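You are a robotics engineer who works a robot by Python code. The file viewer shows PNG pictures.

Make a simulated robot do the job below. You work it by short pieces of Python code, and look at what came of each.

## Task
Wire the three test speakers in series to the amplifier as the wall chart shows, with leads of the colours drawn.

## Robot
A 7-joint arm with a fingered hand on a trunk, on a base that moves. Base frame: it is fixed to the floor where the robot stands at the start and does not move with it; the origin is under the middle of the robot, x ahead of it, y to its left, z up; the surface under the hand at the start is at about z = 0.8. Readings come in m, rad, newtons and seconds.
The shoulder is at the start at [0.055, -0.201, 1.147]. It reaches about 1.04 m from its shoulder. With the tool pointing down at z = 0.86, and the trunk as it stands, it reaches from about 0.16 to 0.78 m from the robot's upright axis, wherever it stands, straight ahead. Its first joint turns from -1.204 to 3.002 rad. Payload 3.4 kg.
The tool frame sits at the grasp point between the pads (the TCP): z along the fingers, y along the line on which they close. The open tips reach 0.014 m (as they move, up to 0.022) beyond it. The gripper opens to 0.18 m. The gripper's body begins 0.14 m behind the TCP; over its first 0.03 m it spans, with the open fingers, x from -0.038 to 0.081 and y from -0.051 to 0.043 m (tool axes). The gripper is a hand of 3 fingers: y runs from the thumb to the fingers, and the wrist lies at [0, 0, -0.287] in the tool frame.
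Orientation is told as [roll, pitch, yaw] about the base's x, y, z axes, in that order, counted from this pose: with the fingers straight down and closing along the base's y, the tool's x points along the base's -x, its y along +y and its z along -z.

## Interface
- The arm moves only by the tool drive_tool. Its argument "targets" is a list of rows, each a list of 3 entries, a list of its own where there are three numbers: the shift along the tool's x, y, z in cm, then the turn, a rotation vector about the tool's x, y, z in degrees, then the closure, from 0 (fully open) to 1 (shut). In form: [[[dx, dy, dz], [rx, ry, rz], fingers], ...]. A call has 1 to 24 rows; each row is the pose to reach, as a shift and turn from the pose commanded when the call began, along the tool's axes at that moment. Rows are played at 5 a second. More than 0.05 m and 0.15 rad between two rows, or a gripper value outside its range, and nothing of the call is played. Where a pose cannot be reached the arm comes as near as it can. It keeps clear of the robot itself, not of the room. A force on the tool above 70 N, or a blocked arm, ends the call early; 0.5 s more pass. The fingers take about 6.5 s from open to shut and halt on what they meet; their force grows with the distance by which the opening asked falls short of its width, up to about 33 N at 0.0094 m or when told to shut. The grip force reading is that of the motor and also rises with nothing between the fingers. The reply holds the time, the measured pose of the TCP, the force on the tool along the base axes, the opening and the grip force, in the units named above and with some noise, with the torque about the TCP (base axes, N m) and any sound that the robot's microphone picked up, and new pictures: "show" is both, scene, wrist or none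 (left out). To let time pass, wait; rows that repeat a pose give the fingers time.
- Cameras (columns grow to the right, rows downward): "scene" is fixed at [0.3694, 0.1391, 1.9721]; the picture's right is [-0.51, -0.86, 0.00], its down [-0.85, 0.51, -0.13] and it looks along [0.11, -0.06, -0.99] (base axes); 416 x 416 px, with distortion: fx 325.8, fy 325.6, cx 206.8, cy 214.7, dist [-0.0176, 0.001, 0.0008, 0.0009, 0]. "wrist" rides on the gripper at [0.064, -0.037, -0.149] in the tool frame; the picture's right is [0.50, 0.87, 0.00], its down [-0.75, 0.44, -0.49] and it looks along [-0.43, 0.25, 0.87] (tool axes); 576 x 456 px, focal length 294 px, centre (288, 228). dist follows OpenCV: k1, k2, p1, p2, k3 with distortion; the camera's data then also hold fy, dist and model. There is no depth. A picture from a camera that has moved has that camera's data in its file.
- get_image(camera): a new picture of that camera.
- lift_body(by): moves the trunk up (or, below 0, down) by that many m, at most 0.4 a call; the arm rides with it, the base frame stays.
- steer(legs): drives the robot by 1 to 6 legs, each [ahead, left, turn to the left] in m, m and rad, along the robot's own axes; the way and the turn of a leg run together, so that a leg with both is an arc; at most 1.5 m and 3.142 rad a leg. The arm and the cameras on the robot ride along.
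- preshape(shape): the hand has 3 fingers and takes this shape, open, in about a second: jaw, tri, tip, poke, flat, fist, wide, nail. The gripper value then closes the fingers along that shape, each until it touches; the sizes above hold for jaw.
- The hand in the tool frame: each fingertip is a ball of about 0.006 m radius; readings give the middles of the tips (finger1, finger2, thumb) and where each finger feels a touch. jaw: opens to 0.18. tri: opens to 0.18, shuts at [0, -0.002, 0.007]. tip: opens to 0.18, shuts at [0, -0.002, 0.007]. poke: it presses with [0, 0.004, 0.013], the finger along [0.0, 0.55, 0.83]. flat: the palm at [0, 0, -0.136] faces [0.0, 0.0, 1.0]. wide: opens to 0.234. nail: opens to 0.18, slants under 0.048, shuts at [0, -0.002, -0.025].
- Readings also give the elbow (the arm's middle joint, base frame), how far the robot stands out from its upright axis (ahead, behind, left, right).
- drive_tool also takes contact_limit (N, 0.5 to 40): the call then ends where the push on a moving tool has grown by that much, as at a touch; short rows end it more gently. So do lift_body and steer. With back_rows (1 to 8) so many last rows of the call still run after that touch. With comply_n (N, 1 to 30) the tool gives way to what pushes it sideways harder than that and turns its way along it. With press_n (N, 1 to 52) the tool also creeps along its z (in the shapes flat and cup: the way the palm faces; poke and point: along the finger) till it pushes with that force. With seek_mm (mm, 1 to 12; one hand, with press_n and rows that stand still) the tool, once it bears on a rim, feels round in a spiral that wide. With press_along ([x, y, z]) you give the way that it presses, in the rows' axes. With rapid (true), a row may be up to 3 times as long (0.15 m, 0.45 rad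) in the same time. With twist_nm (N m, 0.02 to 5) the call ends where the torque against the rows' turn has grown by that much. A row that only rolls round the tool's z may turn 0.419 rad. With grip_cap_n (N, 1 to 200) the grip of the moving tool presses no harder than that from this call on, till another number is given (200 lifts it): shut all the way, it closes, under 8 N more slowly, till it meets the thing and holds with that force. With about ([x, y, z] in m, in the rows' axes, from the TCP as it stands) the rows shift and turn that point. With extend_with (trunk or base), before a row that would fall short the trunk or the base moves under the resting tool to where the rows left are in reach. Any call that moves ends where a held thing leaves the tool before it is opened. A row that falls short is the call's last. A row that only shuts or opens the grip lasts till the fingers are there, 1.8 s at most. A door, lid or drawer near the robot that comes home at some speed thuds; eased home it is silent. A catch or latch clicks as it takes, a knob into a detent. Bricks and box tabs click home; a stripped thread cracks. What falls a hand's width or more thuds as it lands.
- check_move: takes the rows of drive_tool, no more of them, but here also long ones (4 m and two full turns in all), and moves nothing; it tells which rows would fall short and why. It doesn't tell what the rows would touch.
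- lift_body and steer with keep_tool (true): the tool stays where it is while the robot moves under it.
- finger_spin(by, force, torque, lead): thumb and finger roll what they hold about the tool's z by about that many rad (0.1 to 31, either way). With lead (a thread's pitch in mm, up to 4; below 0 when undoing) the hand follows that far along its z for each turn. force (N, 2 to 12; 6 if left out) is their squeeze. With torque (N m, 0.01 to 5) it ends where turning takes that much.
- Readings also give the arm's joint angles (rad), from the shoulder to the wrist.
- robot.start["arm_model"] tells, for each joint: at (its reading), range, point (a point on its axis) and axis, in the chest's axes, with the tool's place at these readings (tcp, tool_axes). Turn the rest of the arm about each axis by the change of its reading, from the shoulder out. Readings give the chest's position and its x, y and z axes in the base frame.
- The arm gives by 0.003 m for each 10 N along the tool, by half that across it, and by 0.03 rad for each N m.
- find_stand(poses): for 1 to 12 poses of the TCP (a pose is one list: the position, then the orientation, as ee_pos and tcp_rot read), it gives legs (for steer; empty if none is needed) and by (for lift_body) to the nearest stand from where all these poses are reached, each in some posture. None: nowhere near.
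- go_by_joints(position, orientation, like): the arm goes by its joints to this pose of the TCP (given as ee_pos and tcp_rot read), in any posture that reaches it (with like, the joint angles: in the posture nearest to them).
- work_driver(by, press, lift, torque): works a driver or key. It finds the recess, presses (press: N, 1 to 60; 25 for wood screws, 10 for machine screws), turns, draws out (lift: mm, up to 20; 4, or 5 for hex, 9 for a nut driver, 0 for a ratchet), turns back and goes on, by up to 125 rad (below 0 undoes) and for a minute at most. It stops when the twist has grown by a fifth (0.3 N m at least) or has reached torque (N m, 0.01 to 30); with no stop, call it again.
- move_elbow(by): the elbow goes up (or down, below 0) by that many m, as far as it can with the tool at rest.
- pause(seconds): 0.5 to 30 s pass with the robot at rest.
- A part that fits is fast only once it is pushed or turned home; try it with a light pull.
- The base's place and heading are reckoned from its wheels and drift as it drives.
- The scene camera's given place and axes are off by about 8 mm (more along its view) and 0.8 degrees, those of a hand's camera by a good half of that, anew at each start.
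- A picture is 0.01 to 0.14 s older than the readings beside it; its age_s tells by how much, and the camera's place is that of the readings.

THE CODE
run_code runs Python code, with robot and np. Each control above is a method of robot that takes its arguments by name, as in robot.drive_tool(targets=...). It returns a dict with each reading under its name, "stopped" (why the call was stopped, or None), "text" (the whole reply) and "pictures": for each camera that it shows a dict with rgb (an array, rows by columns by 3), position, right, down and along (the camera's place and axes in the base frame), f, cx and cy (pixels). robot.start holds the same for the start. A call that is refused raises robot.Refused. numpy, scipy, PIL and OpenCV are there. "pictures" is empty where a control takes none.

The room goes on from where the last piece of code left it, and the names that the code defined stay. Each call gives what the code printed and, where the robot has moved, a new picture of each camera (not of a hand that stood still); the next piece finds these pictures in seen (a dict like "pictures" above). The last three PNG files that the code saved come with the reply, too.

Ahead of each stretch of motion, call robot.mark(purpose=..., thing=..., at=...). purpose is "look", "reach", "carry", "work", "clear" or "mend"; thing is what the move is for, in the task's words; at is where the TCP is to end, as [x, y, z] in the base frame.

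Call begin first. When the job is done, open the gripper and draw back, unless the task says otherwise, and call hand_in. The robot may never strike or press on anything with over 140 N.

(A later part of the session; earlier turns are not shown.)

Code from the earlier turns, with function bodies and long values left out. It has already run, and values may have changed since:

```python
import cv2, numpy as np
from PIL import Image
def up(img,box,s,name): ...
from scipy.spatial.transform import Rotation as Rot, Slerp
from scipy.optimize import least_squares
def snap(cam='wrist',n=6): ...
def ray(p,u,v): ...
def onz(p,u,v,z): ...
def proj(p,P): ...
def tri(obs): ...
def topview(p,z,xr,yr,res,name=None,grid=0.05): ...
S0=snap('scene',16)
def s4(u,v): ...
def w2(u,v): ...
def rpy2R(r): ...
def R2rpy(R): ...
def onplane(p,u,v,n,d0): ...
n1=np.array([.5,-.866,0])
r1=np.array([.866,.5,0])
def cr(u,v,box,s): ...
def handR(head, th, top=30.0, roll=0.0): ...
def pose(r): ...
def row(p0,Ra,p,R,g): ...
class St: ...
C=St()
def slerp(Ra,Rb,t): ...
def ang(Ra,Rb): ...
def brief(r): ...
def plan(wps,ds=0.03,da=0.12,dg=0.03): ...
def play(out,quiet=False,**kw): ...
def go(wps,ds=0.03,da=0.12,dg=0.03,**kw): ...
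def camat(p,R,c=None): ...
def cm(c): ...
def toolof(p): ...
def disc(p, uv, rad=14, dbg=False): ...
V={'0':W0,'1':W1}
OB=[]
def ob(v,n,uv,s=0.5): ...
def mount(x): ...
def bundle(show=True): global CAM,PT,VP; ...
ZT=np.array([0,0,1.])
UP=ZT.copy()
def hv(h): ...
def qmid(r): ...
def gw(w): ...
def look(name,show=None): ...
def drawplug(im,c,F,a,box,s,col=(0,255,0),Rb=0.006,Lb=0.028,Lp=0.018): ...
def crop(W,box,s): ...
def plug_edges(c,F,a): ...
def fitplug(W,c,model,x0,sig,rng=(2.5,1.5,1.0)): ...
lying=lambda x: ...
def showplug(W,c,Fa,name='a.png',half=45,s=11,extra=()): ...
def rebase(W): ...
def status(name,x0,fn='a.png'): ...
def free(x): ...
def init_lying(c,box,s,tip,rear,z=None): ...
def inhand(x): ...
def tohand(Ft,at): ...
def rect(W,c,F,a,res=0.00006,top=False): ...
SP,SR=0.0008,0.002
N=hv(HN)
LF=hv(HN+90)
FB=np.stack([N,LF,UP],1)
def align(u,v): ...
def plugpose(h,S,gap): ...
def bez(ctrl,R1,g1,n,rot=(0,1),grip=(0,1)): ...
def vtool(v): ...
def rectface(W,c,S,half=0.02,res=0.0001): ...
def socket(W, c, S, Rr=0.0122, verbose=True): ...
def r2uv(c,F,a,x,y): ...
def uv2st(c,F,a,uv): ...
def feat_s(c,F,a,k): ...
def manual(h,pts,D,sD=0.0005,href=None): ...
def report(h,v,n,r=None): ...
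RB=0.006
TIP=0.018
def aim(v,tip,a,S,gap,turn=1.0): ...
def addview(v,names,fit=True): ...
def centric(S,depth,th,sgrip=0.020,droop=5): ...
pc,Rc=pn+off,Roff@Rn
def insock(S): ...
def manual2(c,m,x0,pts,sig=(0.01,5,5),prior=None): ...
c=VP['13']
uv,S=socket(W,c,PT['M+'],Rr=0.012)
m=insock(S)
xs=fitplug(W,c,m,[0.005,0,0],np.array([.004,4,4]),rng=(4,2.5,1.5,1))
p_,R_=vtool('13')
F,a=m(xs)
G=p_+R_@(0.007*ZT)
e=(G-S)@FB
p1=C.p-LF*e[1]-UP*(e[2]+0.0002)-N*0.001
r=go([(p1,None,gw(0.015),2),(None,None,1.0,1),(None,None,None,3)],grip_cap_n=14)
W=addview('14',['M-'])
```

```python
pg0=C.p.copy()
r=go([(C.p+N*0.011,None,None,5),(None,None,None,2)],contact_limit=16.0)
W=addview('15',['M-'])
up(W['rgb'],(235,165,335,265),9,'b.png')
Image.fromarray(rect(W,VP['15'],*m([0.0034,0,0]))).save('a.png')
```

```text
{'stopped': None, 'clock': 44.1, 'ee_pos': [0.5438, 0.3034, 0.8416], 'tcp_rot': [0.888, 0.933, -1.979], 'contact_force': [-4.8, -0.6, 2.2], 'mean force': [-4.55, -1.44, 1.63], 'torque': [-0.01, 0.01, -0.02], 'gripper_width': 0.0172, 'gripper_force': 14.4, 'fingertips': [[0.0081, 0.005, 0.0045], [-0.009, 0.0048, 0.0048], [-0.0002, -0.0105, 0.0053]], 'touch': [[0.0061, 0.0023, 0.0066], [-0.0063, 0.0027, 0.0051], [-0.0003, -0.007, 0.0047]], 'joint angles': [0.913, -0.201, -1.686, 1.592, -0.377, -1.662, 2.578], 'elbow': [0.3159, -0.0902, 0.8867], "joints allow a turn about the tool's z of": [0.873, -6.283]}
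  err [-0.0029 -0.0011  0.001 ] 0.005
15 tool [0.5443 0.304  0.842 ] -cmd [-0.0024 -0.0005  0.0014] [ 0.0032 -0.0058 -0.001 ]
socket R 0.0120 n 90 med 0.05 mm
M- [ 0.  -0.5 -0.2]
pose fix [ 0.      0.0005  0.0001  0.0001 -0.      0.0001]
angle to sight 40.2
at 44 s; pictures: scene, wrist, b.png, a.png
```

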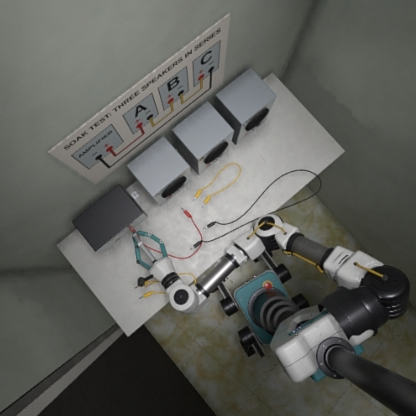

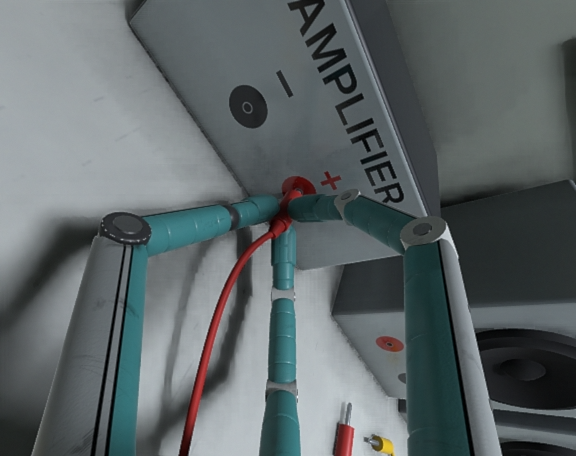

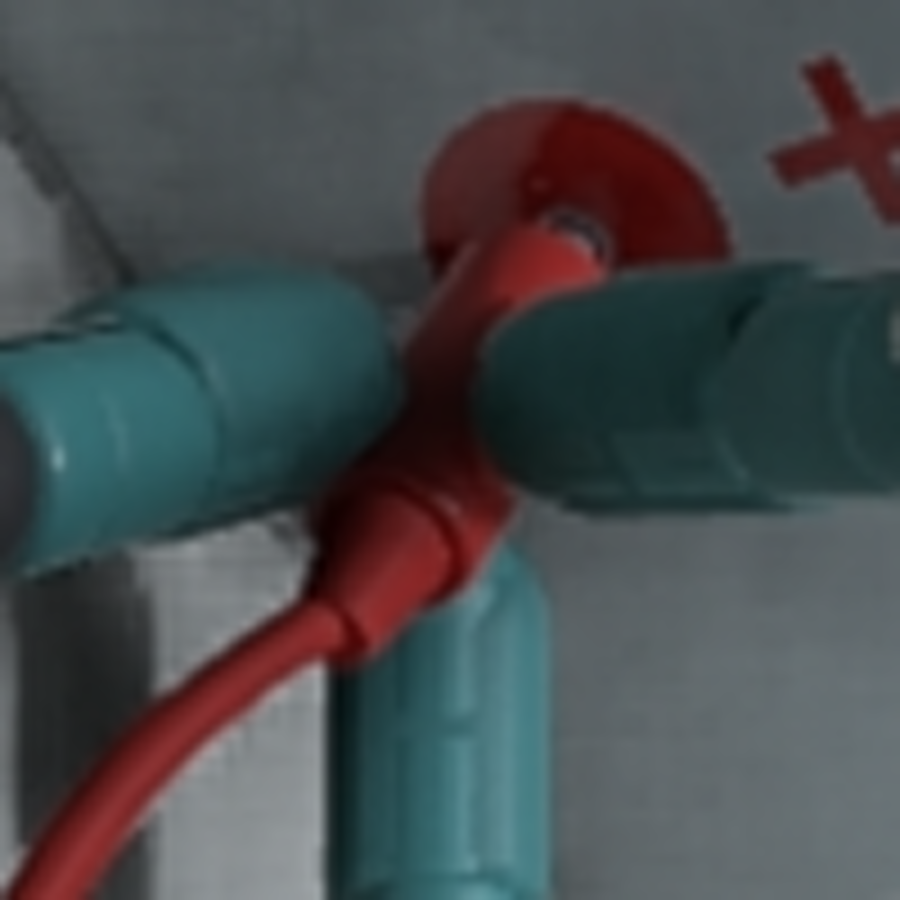

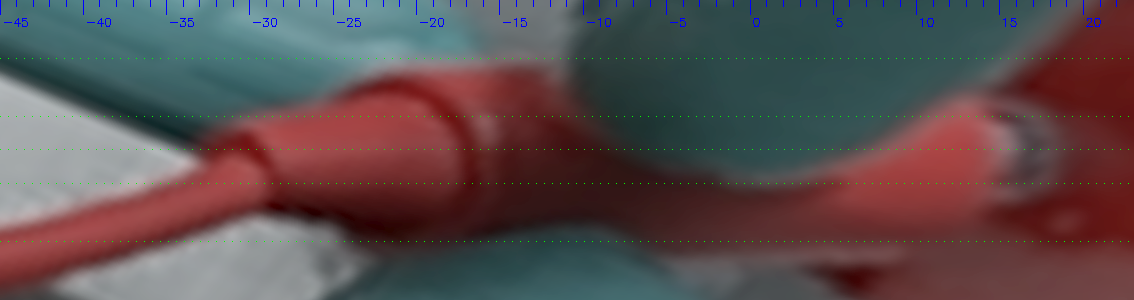

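```python
r=go([(C.p+N*0.011+UP*0.0005,None,None,6),(None,None,None,2)],contact_limit=10.0)
W=addview('16',['M-'])
up(W['rgb'],(235,165,335,265),9,'b.png')
Image.fromarray(rect(W,VP['16'],*m([0.018,0,0]))).save('a.png')
print((vtool('16')[0]-vtool('14')[0])@FB)
```

```text
{'stopped': None, 'clock': 45.9, 'ee_pos': [0.5517, 0.305, 0.8427], 'tcp_rot': [0.883, 0.933, -1.981], 'contact_force': [-12.5, -2.0, 1.3], 'mean force': [-11.6, -2.17, 1.33], 'torque': [-0.02, 0.01, -0.01], 'gripper_width': 0.0175, 'gripper_force': 14.3, 'fingertips': [[0.0068, 0.0045, 0.0039], [-0.0095, 0.0039, 0.0047], [-0.0002, -0.0105, 0.0053]], 'touch': [[0.0054, 0.0031, 0.0063], [-0.0072, 0.0023, 0.0055], [-0.0013, -0.0071, 0.0049]], 'joint angles': [0.916, -0.202, -1.672, 1.578, -0.368, -1.642, 2.571], 'elbow': [0.3185, -0.0956, 0.8865], "joints allow a turn about the tool's z of": [0.873, -6.283], 'heard': 'snap'}
  err [-0.0058 -0.0014  0.0016] 0.0046
16 tool [0.5515 0.306  0.8439] -cmd [-0.006  -0.0004  0.0028] [ 0.0038 -0.003   0.0007]
socket R 0.0120 n 90 med 0.04 mm
M- [0.  0.2 0.5]
pose fix [-0.0002 -0.0003 -0.0003 -0.0001  0.      0.0001]
angle to sight 39.1
[0.0157 0.0008 0.0013]
at 46 s; pictures: scene, wrist, b.png, a.png
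```

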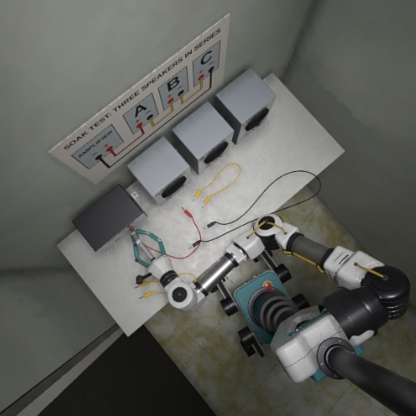

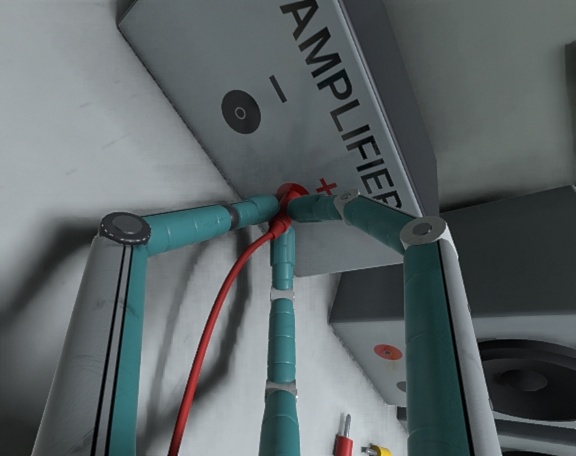

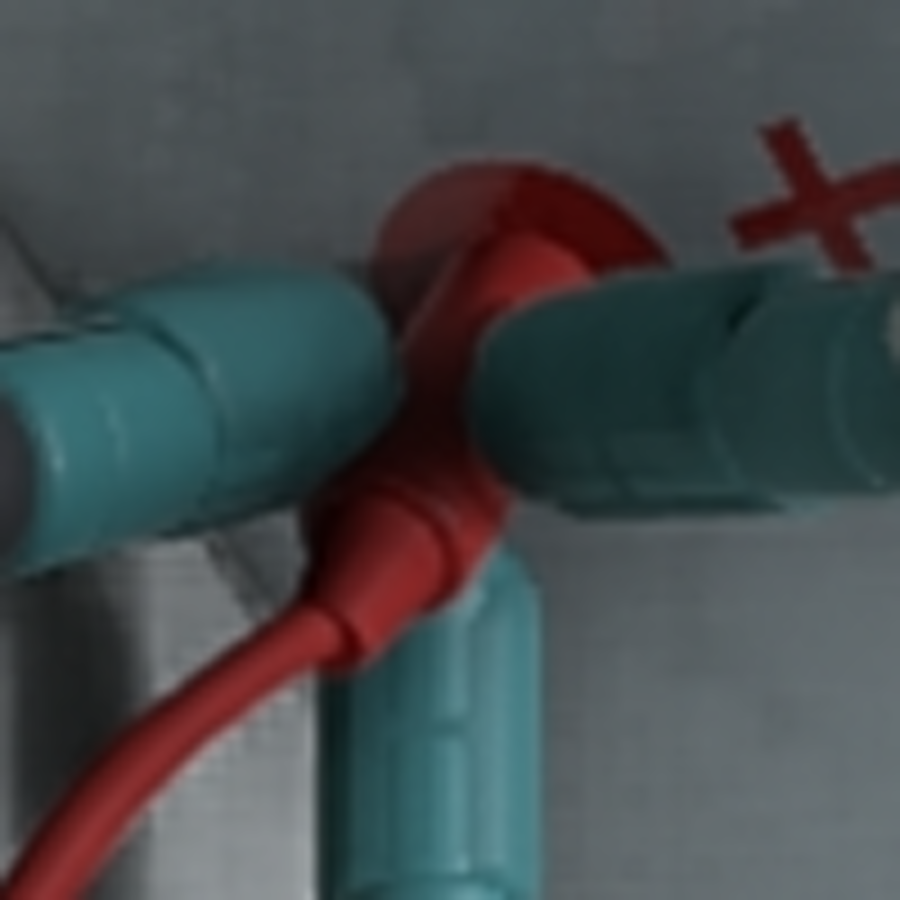

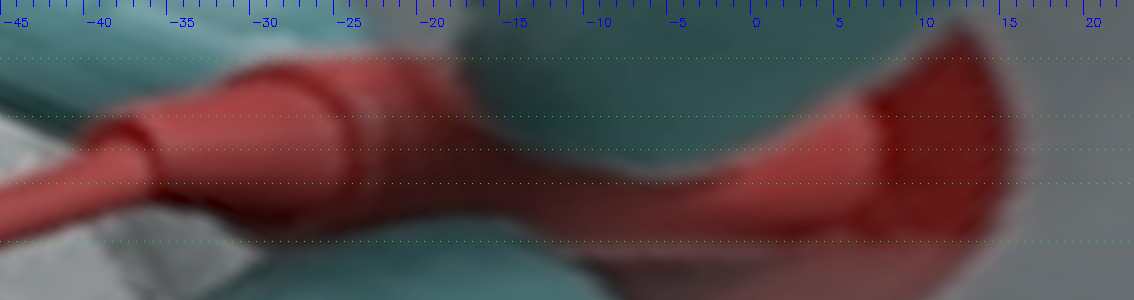

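```python
r=go([(C.p-N*0.0085,None,None,2),(None,None,None,3)])
print(np.array(r['mean force'])@FB)
S2=snap('scene',10)
# scene camera corrected on known landmarks
LM=[('mtr',s4(412,610)),('mtbr',s4(316,497)),('mbr',s4(430,624)),('abl',s4(482,582)),('yf_t',cr(76,790,(120,130),5)),('yn_t',cr(97,841,(120,130),5)),('rn_t',cr(316,587,(120,130),5)),('rf_t',cr(304,533,(120,130),5)),('bf_t',s4(655,679))]
def scam(x,S=S0):
    M=cm(S0)@Rot.from_rotvec(x[3:]).as_matrix(); d=dict(S); d.update(position=S0['position']+x[:3],right=M[:,0],down=M[:,1],along=M[:,2]); return d
so=least_squares(lambda x:np.concatenate([(proj(scam(x),PT[n])-uv)/.5 for n,uv in LM]+[x[:3]/.008,x[3:]/.012]),np.zeros(6),x_scale=.01); XS=so.x; print(XS,so.fun.round(1))
topview(scam(XS,S2),0.806,(0.25,0.75),(-0.45,0.5),0.0008,'a.png');
```

```text
{'stopped': None, 'clock': 47.6, 'ee_pos': [0.5509, 0.304, 0.8436], 'tcp_rot': [0.887, 0.934, -1.98], 'contact_force': [-1.1, 0.7, 1.9], 'mean force': [-1.14, 1.05, 0.97], 'torque': [0.02, -0.04, 0.0], 'gripper_width': 0.0167, 'gripper_force': 14.2, 'fingertips': [[0.0097, 0.0046, 0.0055], [-0.009, 0.005, 0.0042], [-0.0002, -0.0105, 0.0053]], 'touch': [[0.0059, 0.002, 0.0059], [-0.0054, 0.0036, 0.0047], [-0.0011, -0.0073, 0.0052]], 'joint angles': [0.911, -0.199, -1.674, 1.585, -0.379, -1.649, 2.571], 'elbow': [0.3175, -0.0939, 0.8826], "joints allow a turn about the tool's z of": [0.873, -6.283]}
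  err [ 0.0018 -0.0009  0.0025] 0.0057
[-0.9468  1.2271  0.97  ]
[-0.0021 -0.0013 -0.0049 -0.0054  0.0077 -0.0018] [-0.   0.7  0.  -1.   1.1  0.2 -0.1  0.9 -0.3 -0.1  0.8  0.3 -0.9 -0.1 -0.1 -0.6 -0.4 -0.1 -0.3 -0.2 -0.6 -0.5  0.6 -0.2]
at 48 s; pictures: scene, wrist, a.png
```

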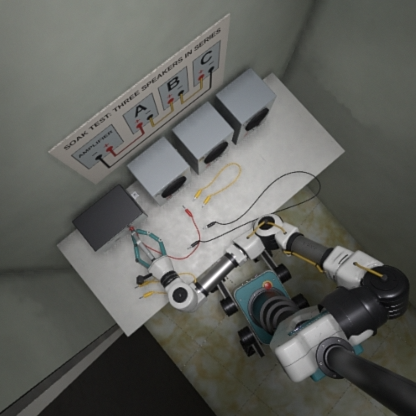

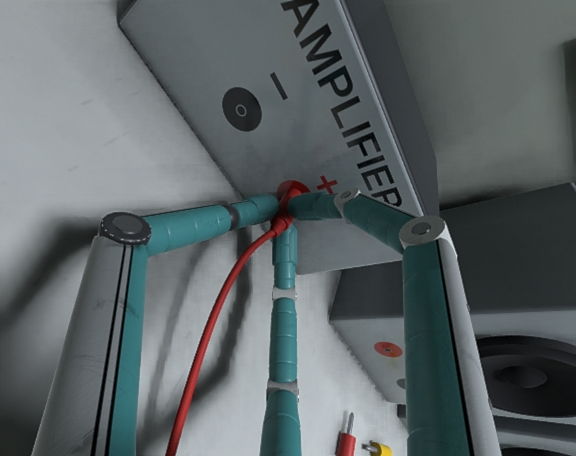

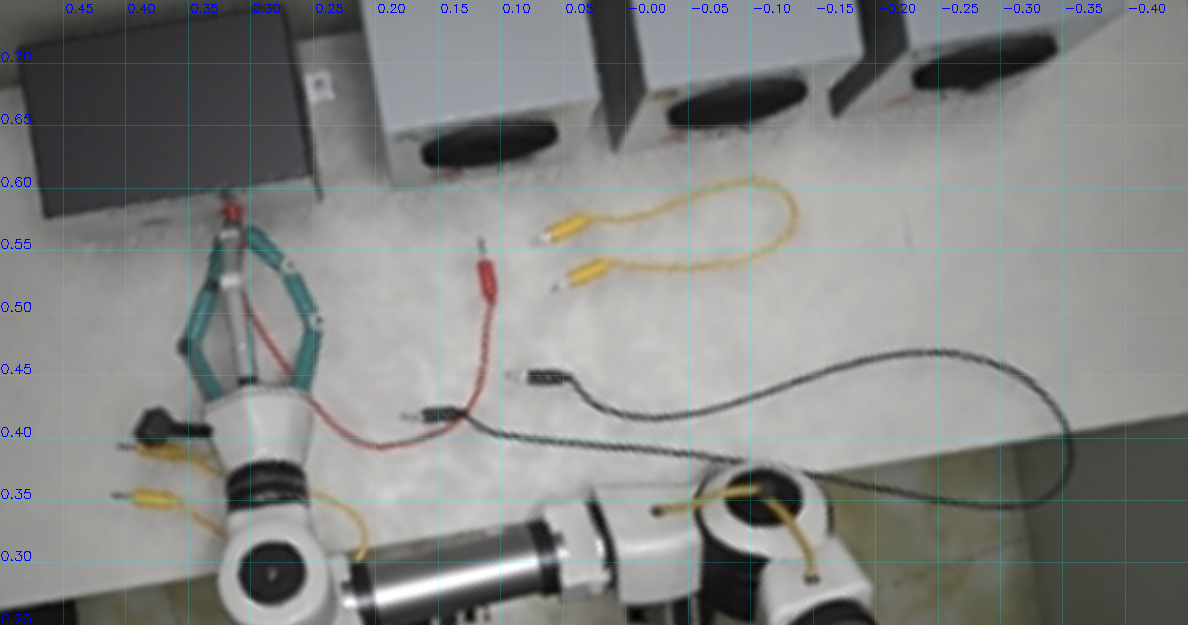

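```python
r=go([(C.p-N*0.003,None,None,1),(None,None,None,3)],quiet=True)
print(np.array(r['mean force'])@FB,r.get('heard'))
W=addview('17',['M-'])
print((vtool('17')[0]-vtool('16')[0])@FB)
Image.fromarray(np.vstack([rect(V[v],VP[v],*m([0.018,0,0])) for v in ('16','17')])).save('a.png')
for nm,uv,off in [('j2',(416,231),0.009),('j3',(343,198),0.0075)]:
    P=onplane(CAM,*uv,n1,off); print(nm,P@r1,P[2])
topview(VP['9'],0.806,(0.44,0.62),(0.0,0.2),0.0002,None)if False else None
c=dict(VP['10']); c['rgb']=V['10']['rgb']; topview(c,0.806,(0.44,0.62),(0.0,0.2),0.00022,'b.png',0.02);
```

```text
[4.0486 1.8442 2.08  ] None
17 tool [0.5494 0.3036 0.842 ] -cmd [ 0.0033 -0.0008  0.0009] [ 0.0022 -0.0071 -0.0016]
socket R 0.0120 n 90 med 0.05 mm
M- [-0.  -0.2 -0.4]
pose fix [ 0.0002  0.0002  0.0003  0.0001 -0.     -0.    ]
[-0.002  -0.0016 -0.0012]
angle to sight 39.1
angle to sight 38.2
j2 0.05254838335788145 -0.07233019647032295
j3 0.035910567260891146 -0.02621828282119351
at 49 s; pictures: scene, wrist, a.png, b.png
```

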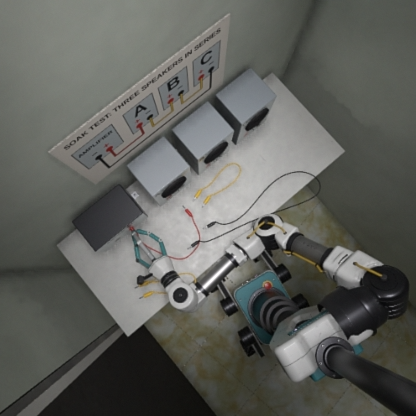

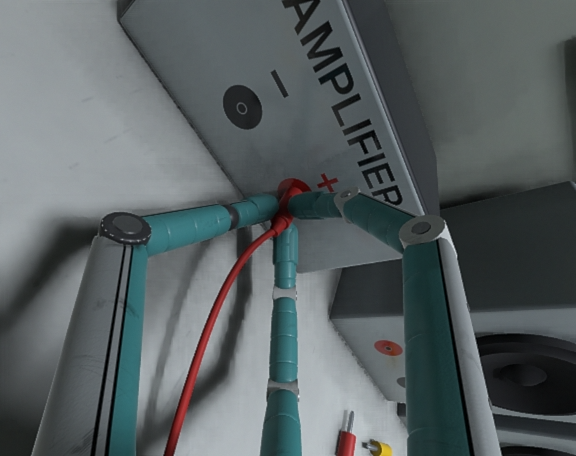

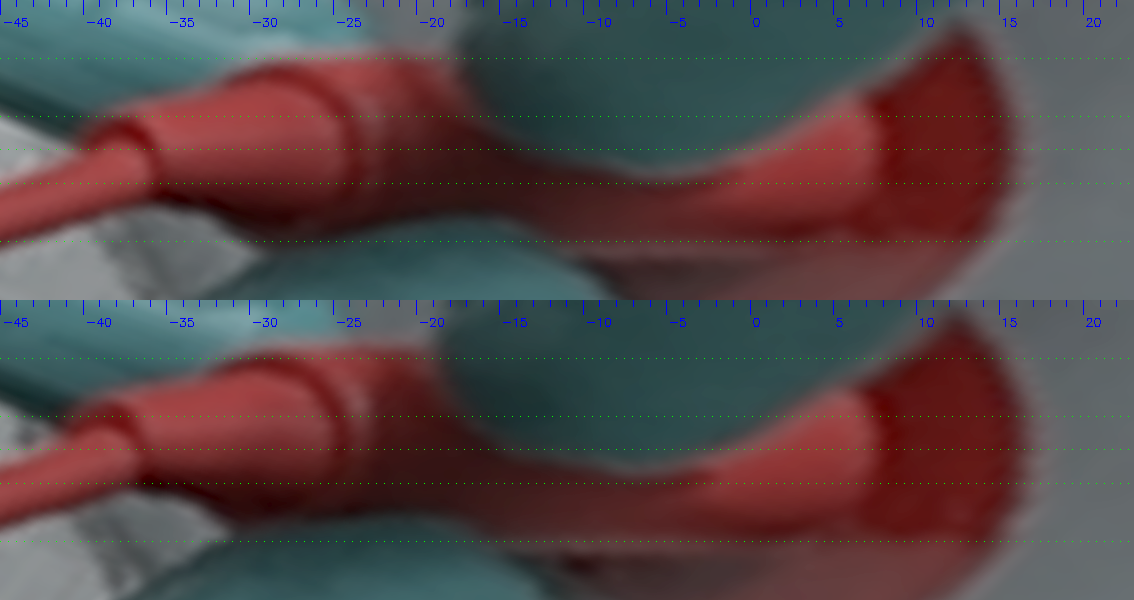

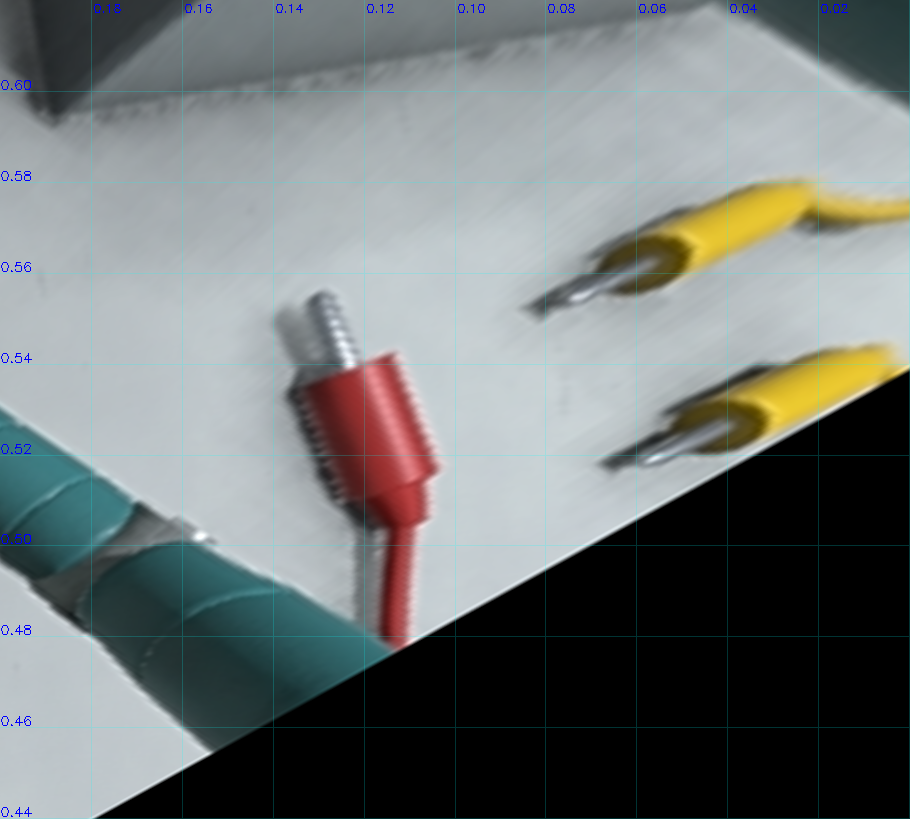

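```python
OFF=np.array([0.0001,-0.0002,-0.0009])  # commanded minus true
Roff=Rot.from_rotvec([-0.002,0.0035,0.0005]).as_matrix()
def release(thing):
    p1=C.p+N*0.002; p2=p1-N*0.022+UP*0.035
    robot.mark(purpose='clear',thing=thing,at=list(p2))
    return go([(p1,None,gw(0.034),1),(None,None,None,2),(p1-N*0.006+UP*0.014,None,None,1),(p2,None,None,2)],grip_cap_n=6)
r=release('red plug in amplifier +')
W=addview('18',['M-','M+'])
Image.fromarray(rect(W,VP['18'],*insock(PT['M+'])([0.018,0,0]))).save('a.png')
TH=35
def pregrasp(F,head,th=None,hgt=0.036,back=0.012,hh=None):
    R=handR(head if hh is None else hh,th or TH); P=np.array([F[0],F[1],0.807])-hv(head)*0.018
    return P-R@qmid(0.0135)+UP*hgt-hv(head)*back+OFF,Roff@R
p1,R1=pregrasp((0.541,0.114),10)
robot.mark(purpose='reach',thing='red lead, second plug',at=[0.523,0.111,0.816])
r=play(bez([C.p+[-0.02,-0.04,0.01],p1+[0,0.02,0.025],p1],R1,gw(0.034),9))
W=look('19'); c=camat(*toolof(W),CAM)
showplug(W,c,[lying([0.541,0.114,10])],'b.png')
```

```text
{'stopped': None, 'clock': 50.4, 'ee_pos': [0.5269, 0.3013, 0.8759], 'tcp_rot': [0.885, 0.933, -1.98], 'contact_force': [-0.9, 0.8, 0.0], 'torque': [0.01, 0.02, 0.02], 'gripper_width': 0.0347, 'gripper_force': 0.1, 'fingertips': [[0.0203, 0.012, 0.0063], [-0.0198, 0.0128, 0.0072], [0.0001, -0.0227, 0.0065]], 'joint angles': [0.92, -0.218, -1.658, 1.679, -0.375, -1.749, 2.517], 'elbow': [0.3196, -0.0862, 0.89], "joints allow a turn about the tool's z of": [0.873, -6.283]}
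  err [ 0.0004  0.0002 -0.0002] 0.0044
18 tool [0.5264 0.3013 0.8753] -cmd [-0.      0.0002 -0.0008] [ 0.0034 -0.0031 -0.0012]
socket R 0.0120 n 90 med 0.06 mm
M- [ 0.   0.2 -1.8]
socket R 0.0121 n 68 med 0.09 mm
M+ [ 0.   0.2 -1.9]
pose fix [ 0.0003 -0.0002  0.0016 -0.0006 -0.0007  0.0004]
angle to sight 40.8
{'stopped': None, 'clock': 52.8, 'ee_pos': [0.5091, 0.106, 0.8506], 'tcp_rot': [0.623, 0.793, -2.176], 'contact_force': [0.7, 0.1, 0.8], 'torque': [0.0, 0.03, -0.01], 'gripper_width': 0.0347, 'gripper_force': 0.0, 'fingertips': [[0.0203, 0.012, 0.0063], [-0.0198, 0.0128, 0.0072], [0.0001, -0.0227, 0.0065]], 'joint angles': [0.838, 0.23, -1.527, 2.25, -0.229, -1.854, 2.374], 'elbow': [0.3087, -0.2565, 0.8598], "joints allow a turn about the tool's z of": [1.396, -6.283]}
  err [-0.0006 -0.0023 -0.001 ] 0.0088
19 tool [0.5086 0.1054 0.8516] -cmd [-0.0011 -0.0029 -0.    ] [ 0.0047 -0.0075  0.0022]
b.png box [216 148 306 238] scale 11
at 53 s; pictures: scene, wrist, a.png, b.png
```

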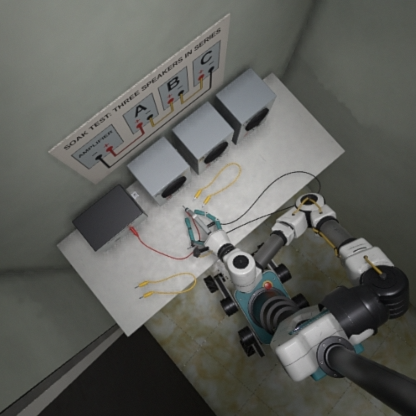

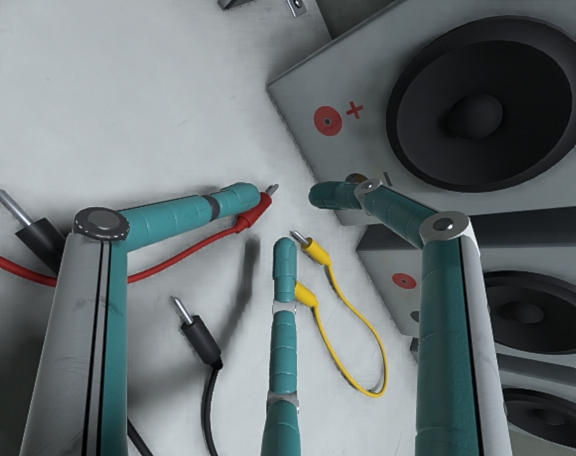

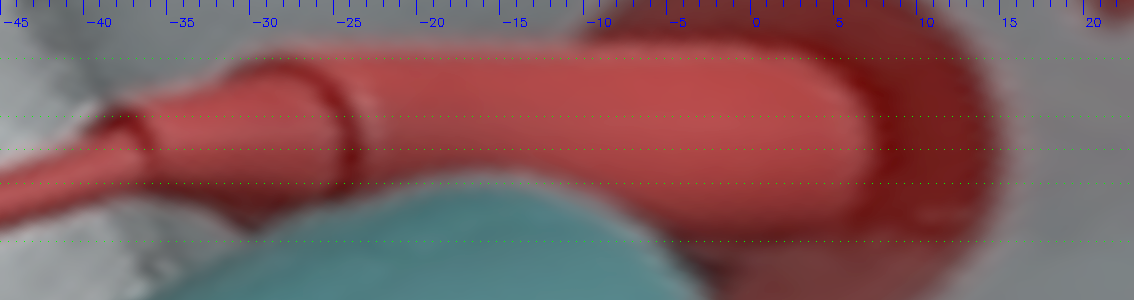

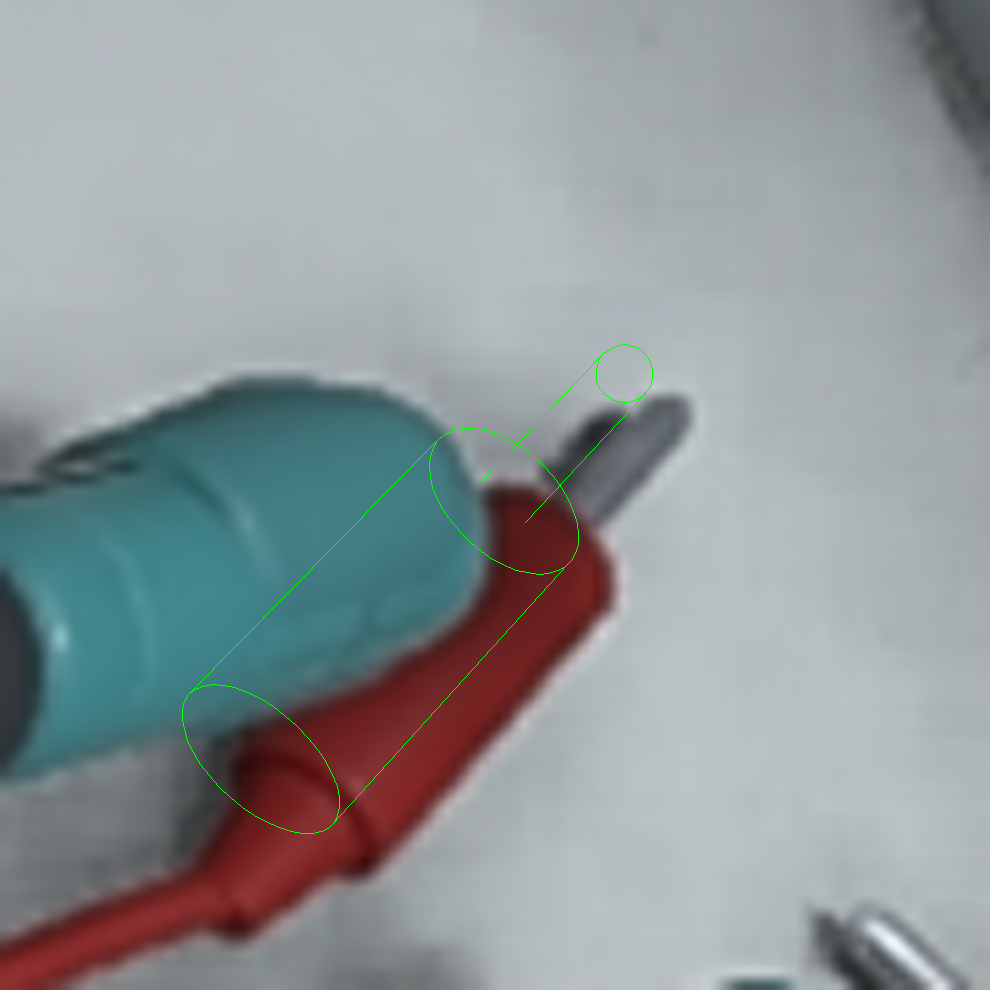

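```python
def add(v,n,guess=None,s=0.2):
    c=camat(*toolof(V[v]),CAM); S=PT[n] if guess is None else onplane(c,*guess,N,PT['A+']@N)
    uv,S=socket(V[v],c,S,Rr=0.012); ob(v,n,uv,s); print(v,n,uv,S)
add('19','A+',(328,121)); add('19','B+',(404,281),0.3)
r=robot.lift_body(by=0.11,keep_tool=True); C.last=r; brief(r); print(r['chest position'],r['chest axes'])
W=look('20'); add('20','A+',(328,121)); add('20','B+',(404,281),0.3)
bundle(False); print({k:v for k,v in PT.items() if k[-1] in '+-'})
print(vtool('20')[0]-C.p,vtool('19')[0]-C.p)
x0=init_lying(VP['19'],(216,148),11,(663,425),(295,830))
x=fitplug(V['19'],VP['19'],lying,x0,np.array([.003,.003,3])); x=fitplug(W,VP['20'],lying,x,np.array([.003,.003,3]))
Image.fromarray(np.vstack([rect(V[v],VP[v],*lying(x)) for v in ('19','20')])).save('a.png')
```

```text
socket R 0.0120 n 90 med 0.05 mm
19 A+ [327.0398 121.0755] [0.605  0.1395 0.8389]
socket R 0.0121 n 90 med 0.11 mm
19 B+ [403.5418 280.7251] [ 0.6355 -0.0393  0.8382]
{'stopped': None, 'clock': 54.9, 'ee_pos': [0.5088, 0.1051, 0.8501], 'tcp_rot': [0.614, 0.789, -2.186], 'contact_force': [0.1, -0.2, -0.5], 'torque': [-0.03, 0.01, 0.0], 'gripper_width': 0.0347, 'gripper_force': 0.1, 'fingertips': [[0.0203, 0.012, 0.0063], [-0.0198, 0.0128, 0.0072], [0.0001, -0.0227, 0.0065]], 'joint angles': [0.7, 0.314, -1.625, 2.018, -0.302, -1.571, 2.531], 'elbow': [0.2604, -0.2871, 0.9618]}
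[0.0114, -0.0035, 1.2563] [[0.9995, 0.0001, -0.0314], [0.0, 1.0, 0.0023], [0.0314, -0.0023, 0.9995]]
20 tool [0.5092 0.1065 0.8487] -cmd [-0.0005 -0.0018 -0.0029] [ 0.0052 -0.0016 -0.0027]
socket R 0.0120 n 90 med 0.07 mm
20 A+ [328.8991 119.1249] [0.6047 0.141  0.8382]
socket R 0.0121 n 90 med 0.13 mm
20 B+ [406.2098 279.6595] [ 0.6351 -0.037   0.8379]
mount [ 0.0054  0.     -0.0002 -0.0009 -0.0019 -0.0028 -0.0004] sd [0.0009 0.0006 0.0011 0.0026 0.0019 0.0029 0.0018] rms 0.22
{'A+': array([0.6041, 0.1412, 0.839 ]), 'A-': array([0.6143, 0.0821, 0.8387]), 'B+': array([ 0.6339, -0.0358,  0.8389]), 'M+': array([0.5756, 0.3084, 0.8397]), 'M-': array([0.5654, 0.3673, 0.84  ])}
[-0.0004 -0.0019 -0.0027] [-0.0009 -0.0017 -0.0006]
plugfit [ 0.5416  0.1111 10.0373] sd [0.0001 0.0001 0.2485] n [13, 12, 9, 3] res [0.02, 0.28, 0.1, -0.45]
plugfit [ 0.5417  0.1113 10.0722] sd [0.0001 0.0001 0.2485] n [13, 12, 9, 3] res [0.02, 0.22, 0.04, -0.17]
angle to sight 53.4
angle to sight 53.5
at 55 s; pictures: scene, wrist, a.png
```

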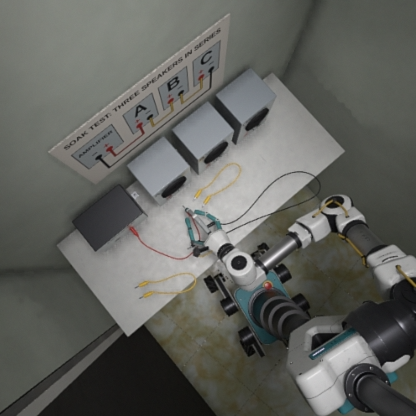

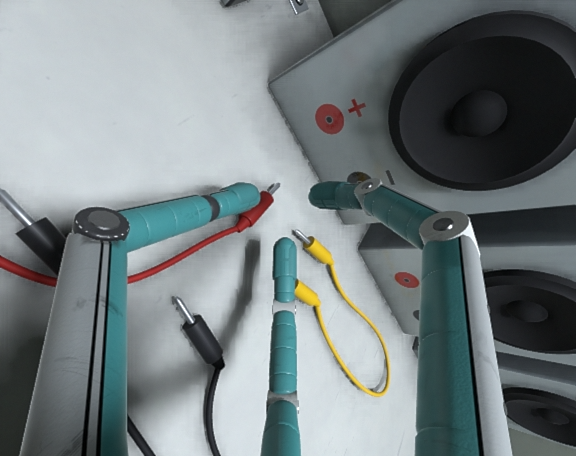

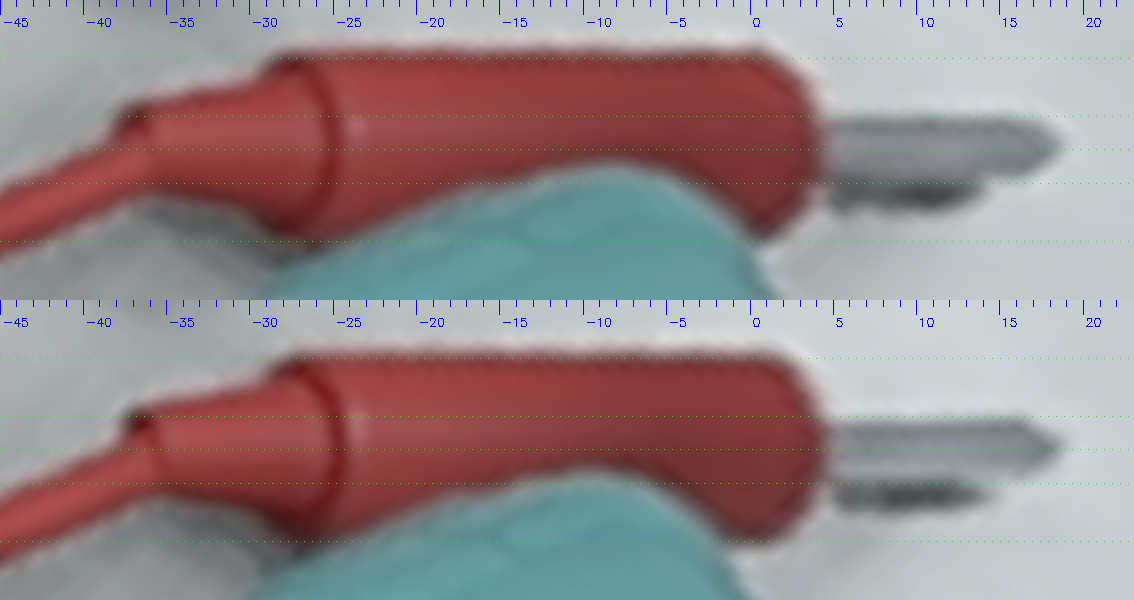

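```python
ZMID=0.8054
def rel(v,p,R):
    p_,R_=vtool(v); return C.p+(p-p_),R@R_.T@C.R
def gpose(x,th=None,hh=None,sg=0.0185):
    F,a=lying(x); R=handR(x[2] if hh is None else hh,th or TH); P=F-a*sg; P[2]=ZMID
    return P-R@qmid(0.0135),R
def view(v,names=()):
    W=look(v); c=camat(*toolof(W),CAM); T=toolof(W)
    for n in names:
        try:
            uv,S=socket(W,c,PT[n],Rr=0.012); print(n,((S-PT[n])@FB*1000).round(1)); ob(v,n,uv,0.2)
        except Exception as e: print(n,'not found')
    o=[o for o in OB if o[0]==v]
    cf=lambda x: camat(T[0]+x[:3],Rot.from_rotvec(x[3:]).as_matrix()@T[1],CAM)
    so=least_squares(lambda x:np.concatenate([(proj(cf(x),PT[n])-uv)/s for _,n,uv,s in o]+[x[:3]/SP,x[3:]/SR]),np.zeros(6),x_scale=.001)
    VP[v]=cf(so.x); print('pose fix',so.x,'true-cmd',vtool(v)[0]-C.p); return W
def tipsrel(v,F,a):
    p_,R_=vtool(v); l=np.cross(UP,a); l/=np.linalg.norm(l)
    print('tips rel plug',((p_+np.array(V[v]['r']['fingertips'])@R_.T-F)@np.stack([a,l,np.cross(a,l)],1)*1000).round(1).tolist())
def descend(v,x,**k):
    p,R=rel(v,*gpose(x,**k))
    return go([(p+UP*0.018,R,gw(0.028),2),(p+UP*0.008,R,gw(0.026),1),(p+UP*0.0045,R,gw(0.022),1)])
def pinch(v,x,**k):
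    p,R=rel(v,*gpose(x,**k)); print('shift',p-C.p)
    return go([(p+UP*0.001,R,gw(0.018),2),(p,R,gw(0.011),2),(None,None,None,3)],grip_cap_n=6)
r=descend('20',x)
W=view('21',['A+'])
x=fitplug(W,VP['21'],lying,x,np.array([.003,.003,3])); tipsrel('21',*lying(x))
showplug(W,VP['21'],[lying(x)])
```

```text
{'stopped': None, 'clock': 56.3, 'ee_pos': [0.5221, 0.1077, 0.8208], 'tcp_rot': [0.624, 0.79, -2.178], 'contact_force': [0.1, 0.5, 0.0], 'torque': [-0.01, 0.02, 0.0], 'gripper_width': 0.0206, 'gripper_force': 0.1, 'fingertips': [[0.014, 0.0081, 0.0071], [-0.0147, 0.008, 0.0068], [0.0004, -0.018, 0.0065]], 'joint angles': [0.688, 0.314, -1.639, 1.922, -0.326, -1.485, 2.567], 'elbow': [0.2586, -0.2898, 0.9594], "joints allow a turn about the tool's z of": [1.222, -6.283]}
  err [ 0.     -0.002  -0.0013] 0.0095
21 tool [0.521  0.1075 0.8208] -cmd [-0.0011 -0.0021 -0.0014] [ 0.0071 -0.0049 -0.0044]
socket R 0.0121 n 90 med 0.03 mm
A+ [-0.  -0.9 -0.4]
pose fix [ 0.0002  0.0008  0.0002 -0.     -0.0001  0.0004] true-cmd [-0.0009 -0.0014 -0.0012]
plugfit [ 0.5412  0.1111 10.8456] sd [0.0001 0.     0.2202] n [18, 12, 9, 3] res [-0.05, 0.08, 0.1, -0.34]
tips rel plug [[-5.2, 0.8, 24.6], [-19.8, -13.3, 4.3], [-19.6, 16.8, 4.6]]
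a.png box [239 157 329 247] scale 11
at 56 s; pictures: scene, wrist, a.png
```

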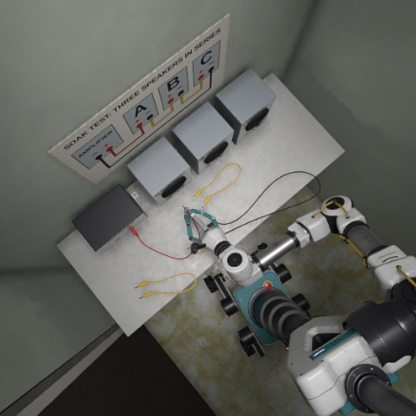

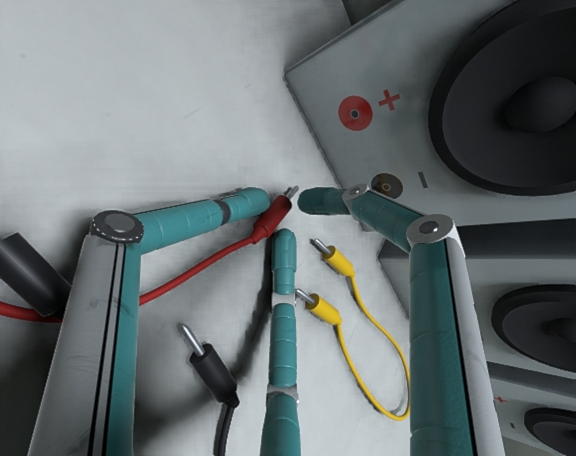

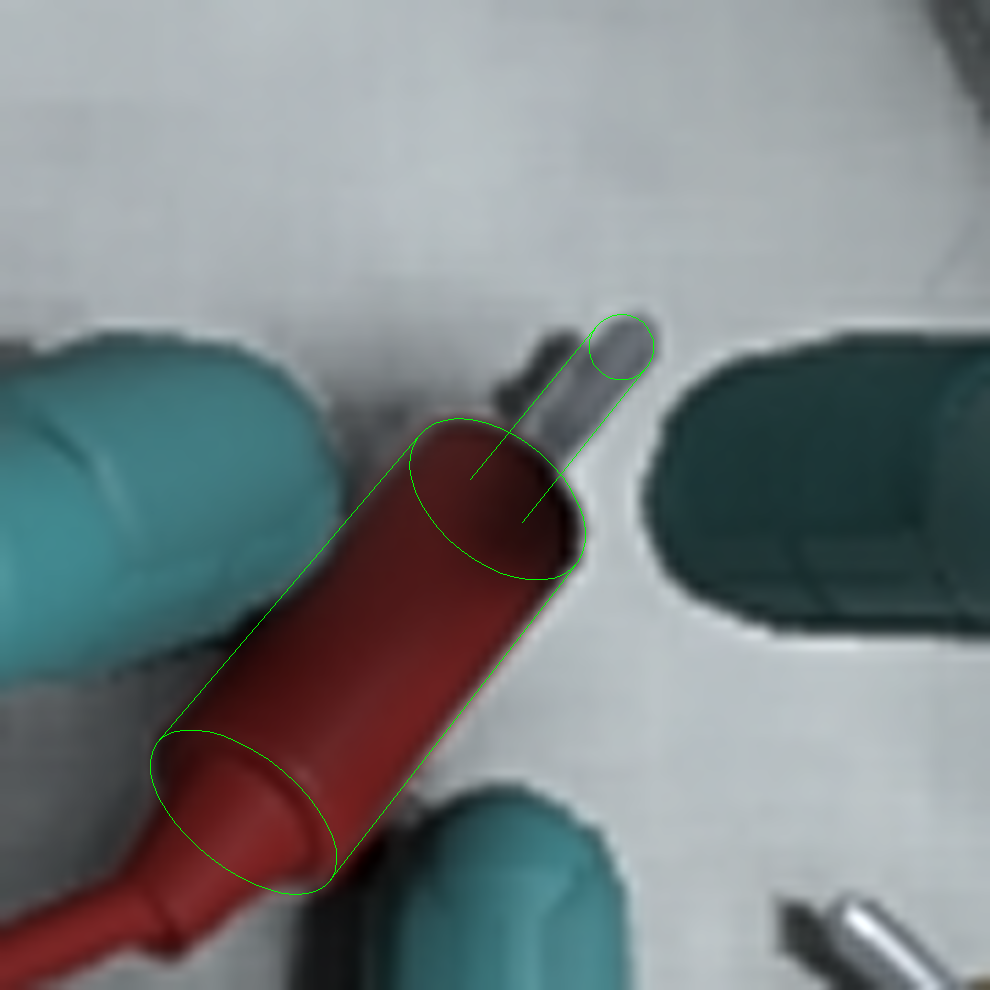

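```python
x[2]=10.2
r=pinch('21',x)
W=view('22',['A+'])
x2=fitplug(W,VP['22'],lying,x,np.array([.003,.003,3])); tipsrel('22',*lying(x2))
def held(v,x):
    F,a=lying(x); p_,R_=vtool(v); D=np.linalg.norm(F-a*0.017-VP[v]['position']); h=tohand(R_.T@(F-p_),R_.T@a); print('h',h,'D',D); return h,D
h,D=held('22',x2)
showplug(W,VP['22'],[lying(x2)])
```

```text
shift [ 0.     -0.0008 -0.006 ]
{'stopped': None, 'clock': 58.6, 'ee_pos': [0.5205, 0.1071, 0.8145], 'tcp_rot': [0.621, 0.786, -2.17], 'contact_force': [-1.5, 0.4, 1.0], 'mean force': [-0.64, 0.62, 2.65], 'torque': [0.03, 0.0, 0.0], 'gripper_width': 0.0144, 'gripper_force': 6.3, 'fingertips': [[0.005, 0.0025, 0.0037], [-0.0095, 0.0077, 0.0071], [-0.0003, -0.0109, 0.0062]], 'touch': [[0.0016, 0.0011, 0.0071], [-0.0084, 0.0029, 0.0072], [-0.003, -0.009, 0.0083]], 'joint angles': [0.682, 0.318, -1.641, 1.915, -0.326, -1.47, 2.564], 'elbow': [0.2551, -0.2931, 0.9608], "joints allow a turn about the tool's z of": [1.222, -6.283]}
  err [-0.0016 -0.0018 -0.0016] 0.0061
22 tool [0.5204 0.1078 0.8155] -cmd [-0.0017 -0.0011 -0.0006] [ 0.0032 -0.0045  0.0007]
socket R 0.0120 n 90 med 0.04 mm
A+ [-0.  -0.3  0.5]
pose fix [-0.0002  0.0003 -0.0004 -0.0001  0.0002  0.0002] true-cmd [-0.0019 -0.0008 -0.001 ]
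plugfit [ 0.5416  0.1109 13.0971] sd [0.0002 0.0001 0.5845] n [3, 12, 5, 3] res [0.14, 0.0, 0.04, -0.06]
tips rel plug [[-15.2, 2.2, 11.9], [-18.7, -9.5, 1.9], [-19.3, 11.3, 1.2]]
h [ 0.0046  0.0011  0.0231 35.0896 -2.614 ] D 0.17880982202669546
a.png box [247 155 337 245] scale 11
at 59 s; pictures: scene, wrist, a.png
```

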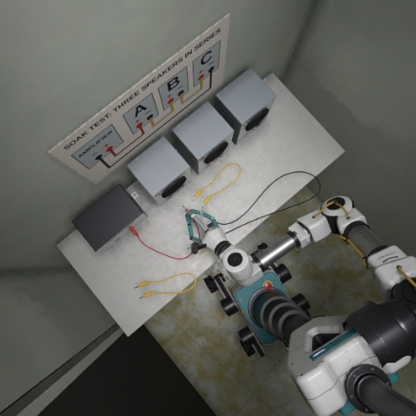

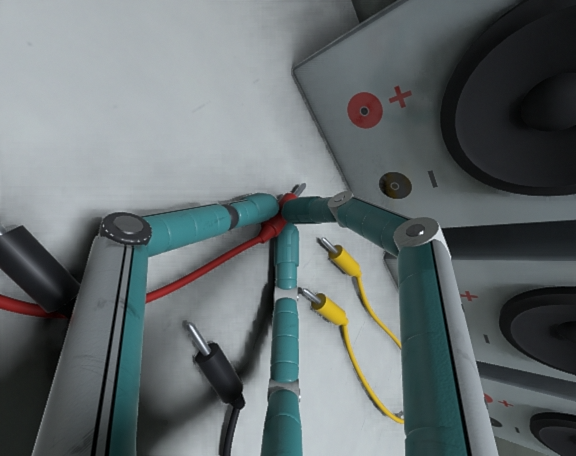

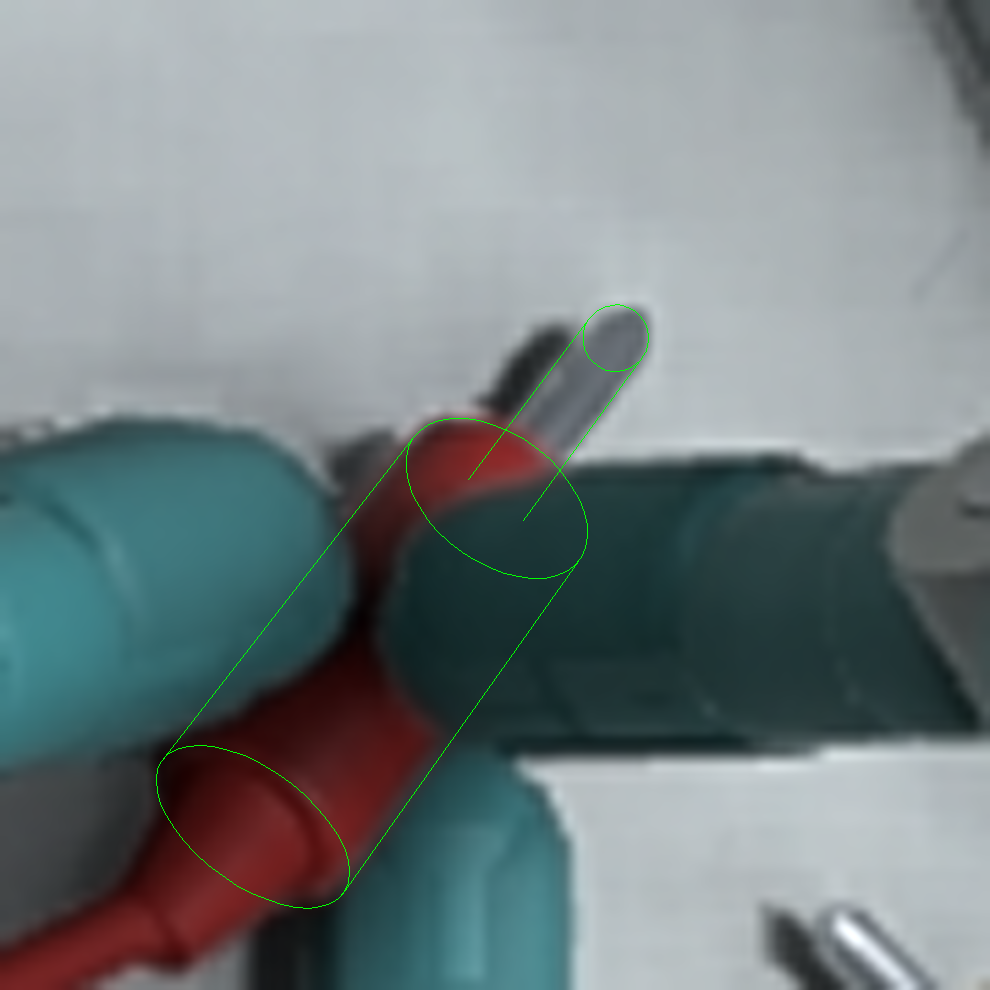

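```python
p1,R1=rel('22',*plugpose(h,PT['A+'],0.007))
robot.mark(purpose='carry',thing='red lead, second plug to speaker A +',at=list(p1))
ps=C.p.copy(); lift=plan([(ps+UP*0.003,None,None,1),(ps+UP*0.008,None,None,1)])
C.p=lift[-1][0]; out=lift+bez([C.p+UP*0.02,p1-N*0.025,p1],R1,None,8); C.p=ps
r=play(out)
W=view('23',['A+'])
Image.fromarray(rect(W,CAM,*inhand(h))).save('a.png'); report(h,'23','A+');
```

```text
{'stopped': None, 'clock': 61.1, 'ee_pos': [0.5578, 0.1357, 0.8504], 'tcp_rot': [0.608, 0.787, -2.238], 'contact_force': [0.1, -0.1, -0.4], 'torque': [-0.02, 0.02, -0.01], 'gripper_width': 0.0148, 'gripper_force': 3.2, 'fingertips': [[0.0077, 0.0037, 0.0052], [-0.01, 0.0078, 0.0058], [-0.0006, -0.012, 0.0064]], 'touch': [None, [-0.008, 0.0024, 0.0067], [-0.003, -0.0082, 0.007]], 'joint angles': [0.747, 0.206, -1.576, 1.843, -0.234, -1.534, 2.538], 'elbow': [0.2802, -0.2493, 0.9695], "joints allow a turn about the tool's z of": [1.047, -6.283]}
  err [-0.002  -0.0005  0.0009] 0.0072
23 tool [0.5581 0.1361 0.849 ] -cmd [-0.0017 -0.0001 -0.0005] [ 0.0067 -0.0003  0.0017]
socket R 0.0120 n 86 med 0.08 mm
A+ [ 0.   0.3 -0.1]
pose fix [-0.     -0.0003  0.0001 -0.     -0.     -0.0001] true-cmd [-0.0017 -0.0004 -0.0004]
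angle to sight 51.9
socket R 0.0120 n 87 med 0.06 mm
tip-socket (in,left,up) mm [-6.8  0.3  0.5] axis yaw,pitch [ 0.  -0.2]
fingers rel plug [[-12.3, 2.7, 13.4], [-20.0, -9.7, 2.6], [-19.5, 12.1, 0.1]]
at 61 s; pictures: scene, wrist, a.png
```

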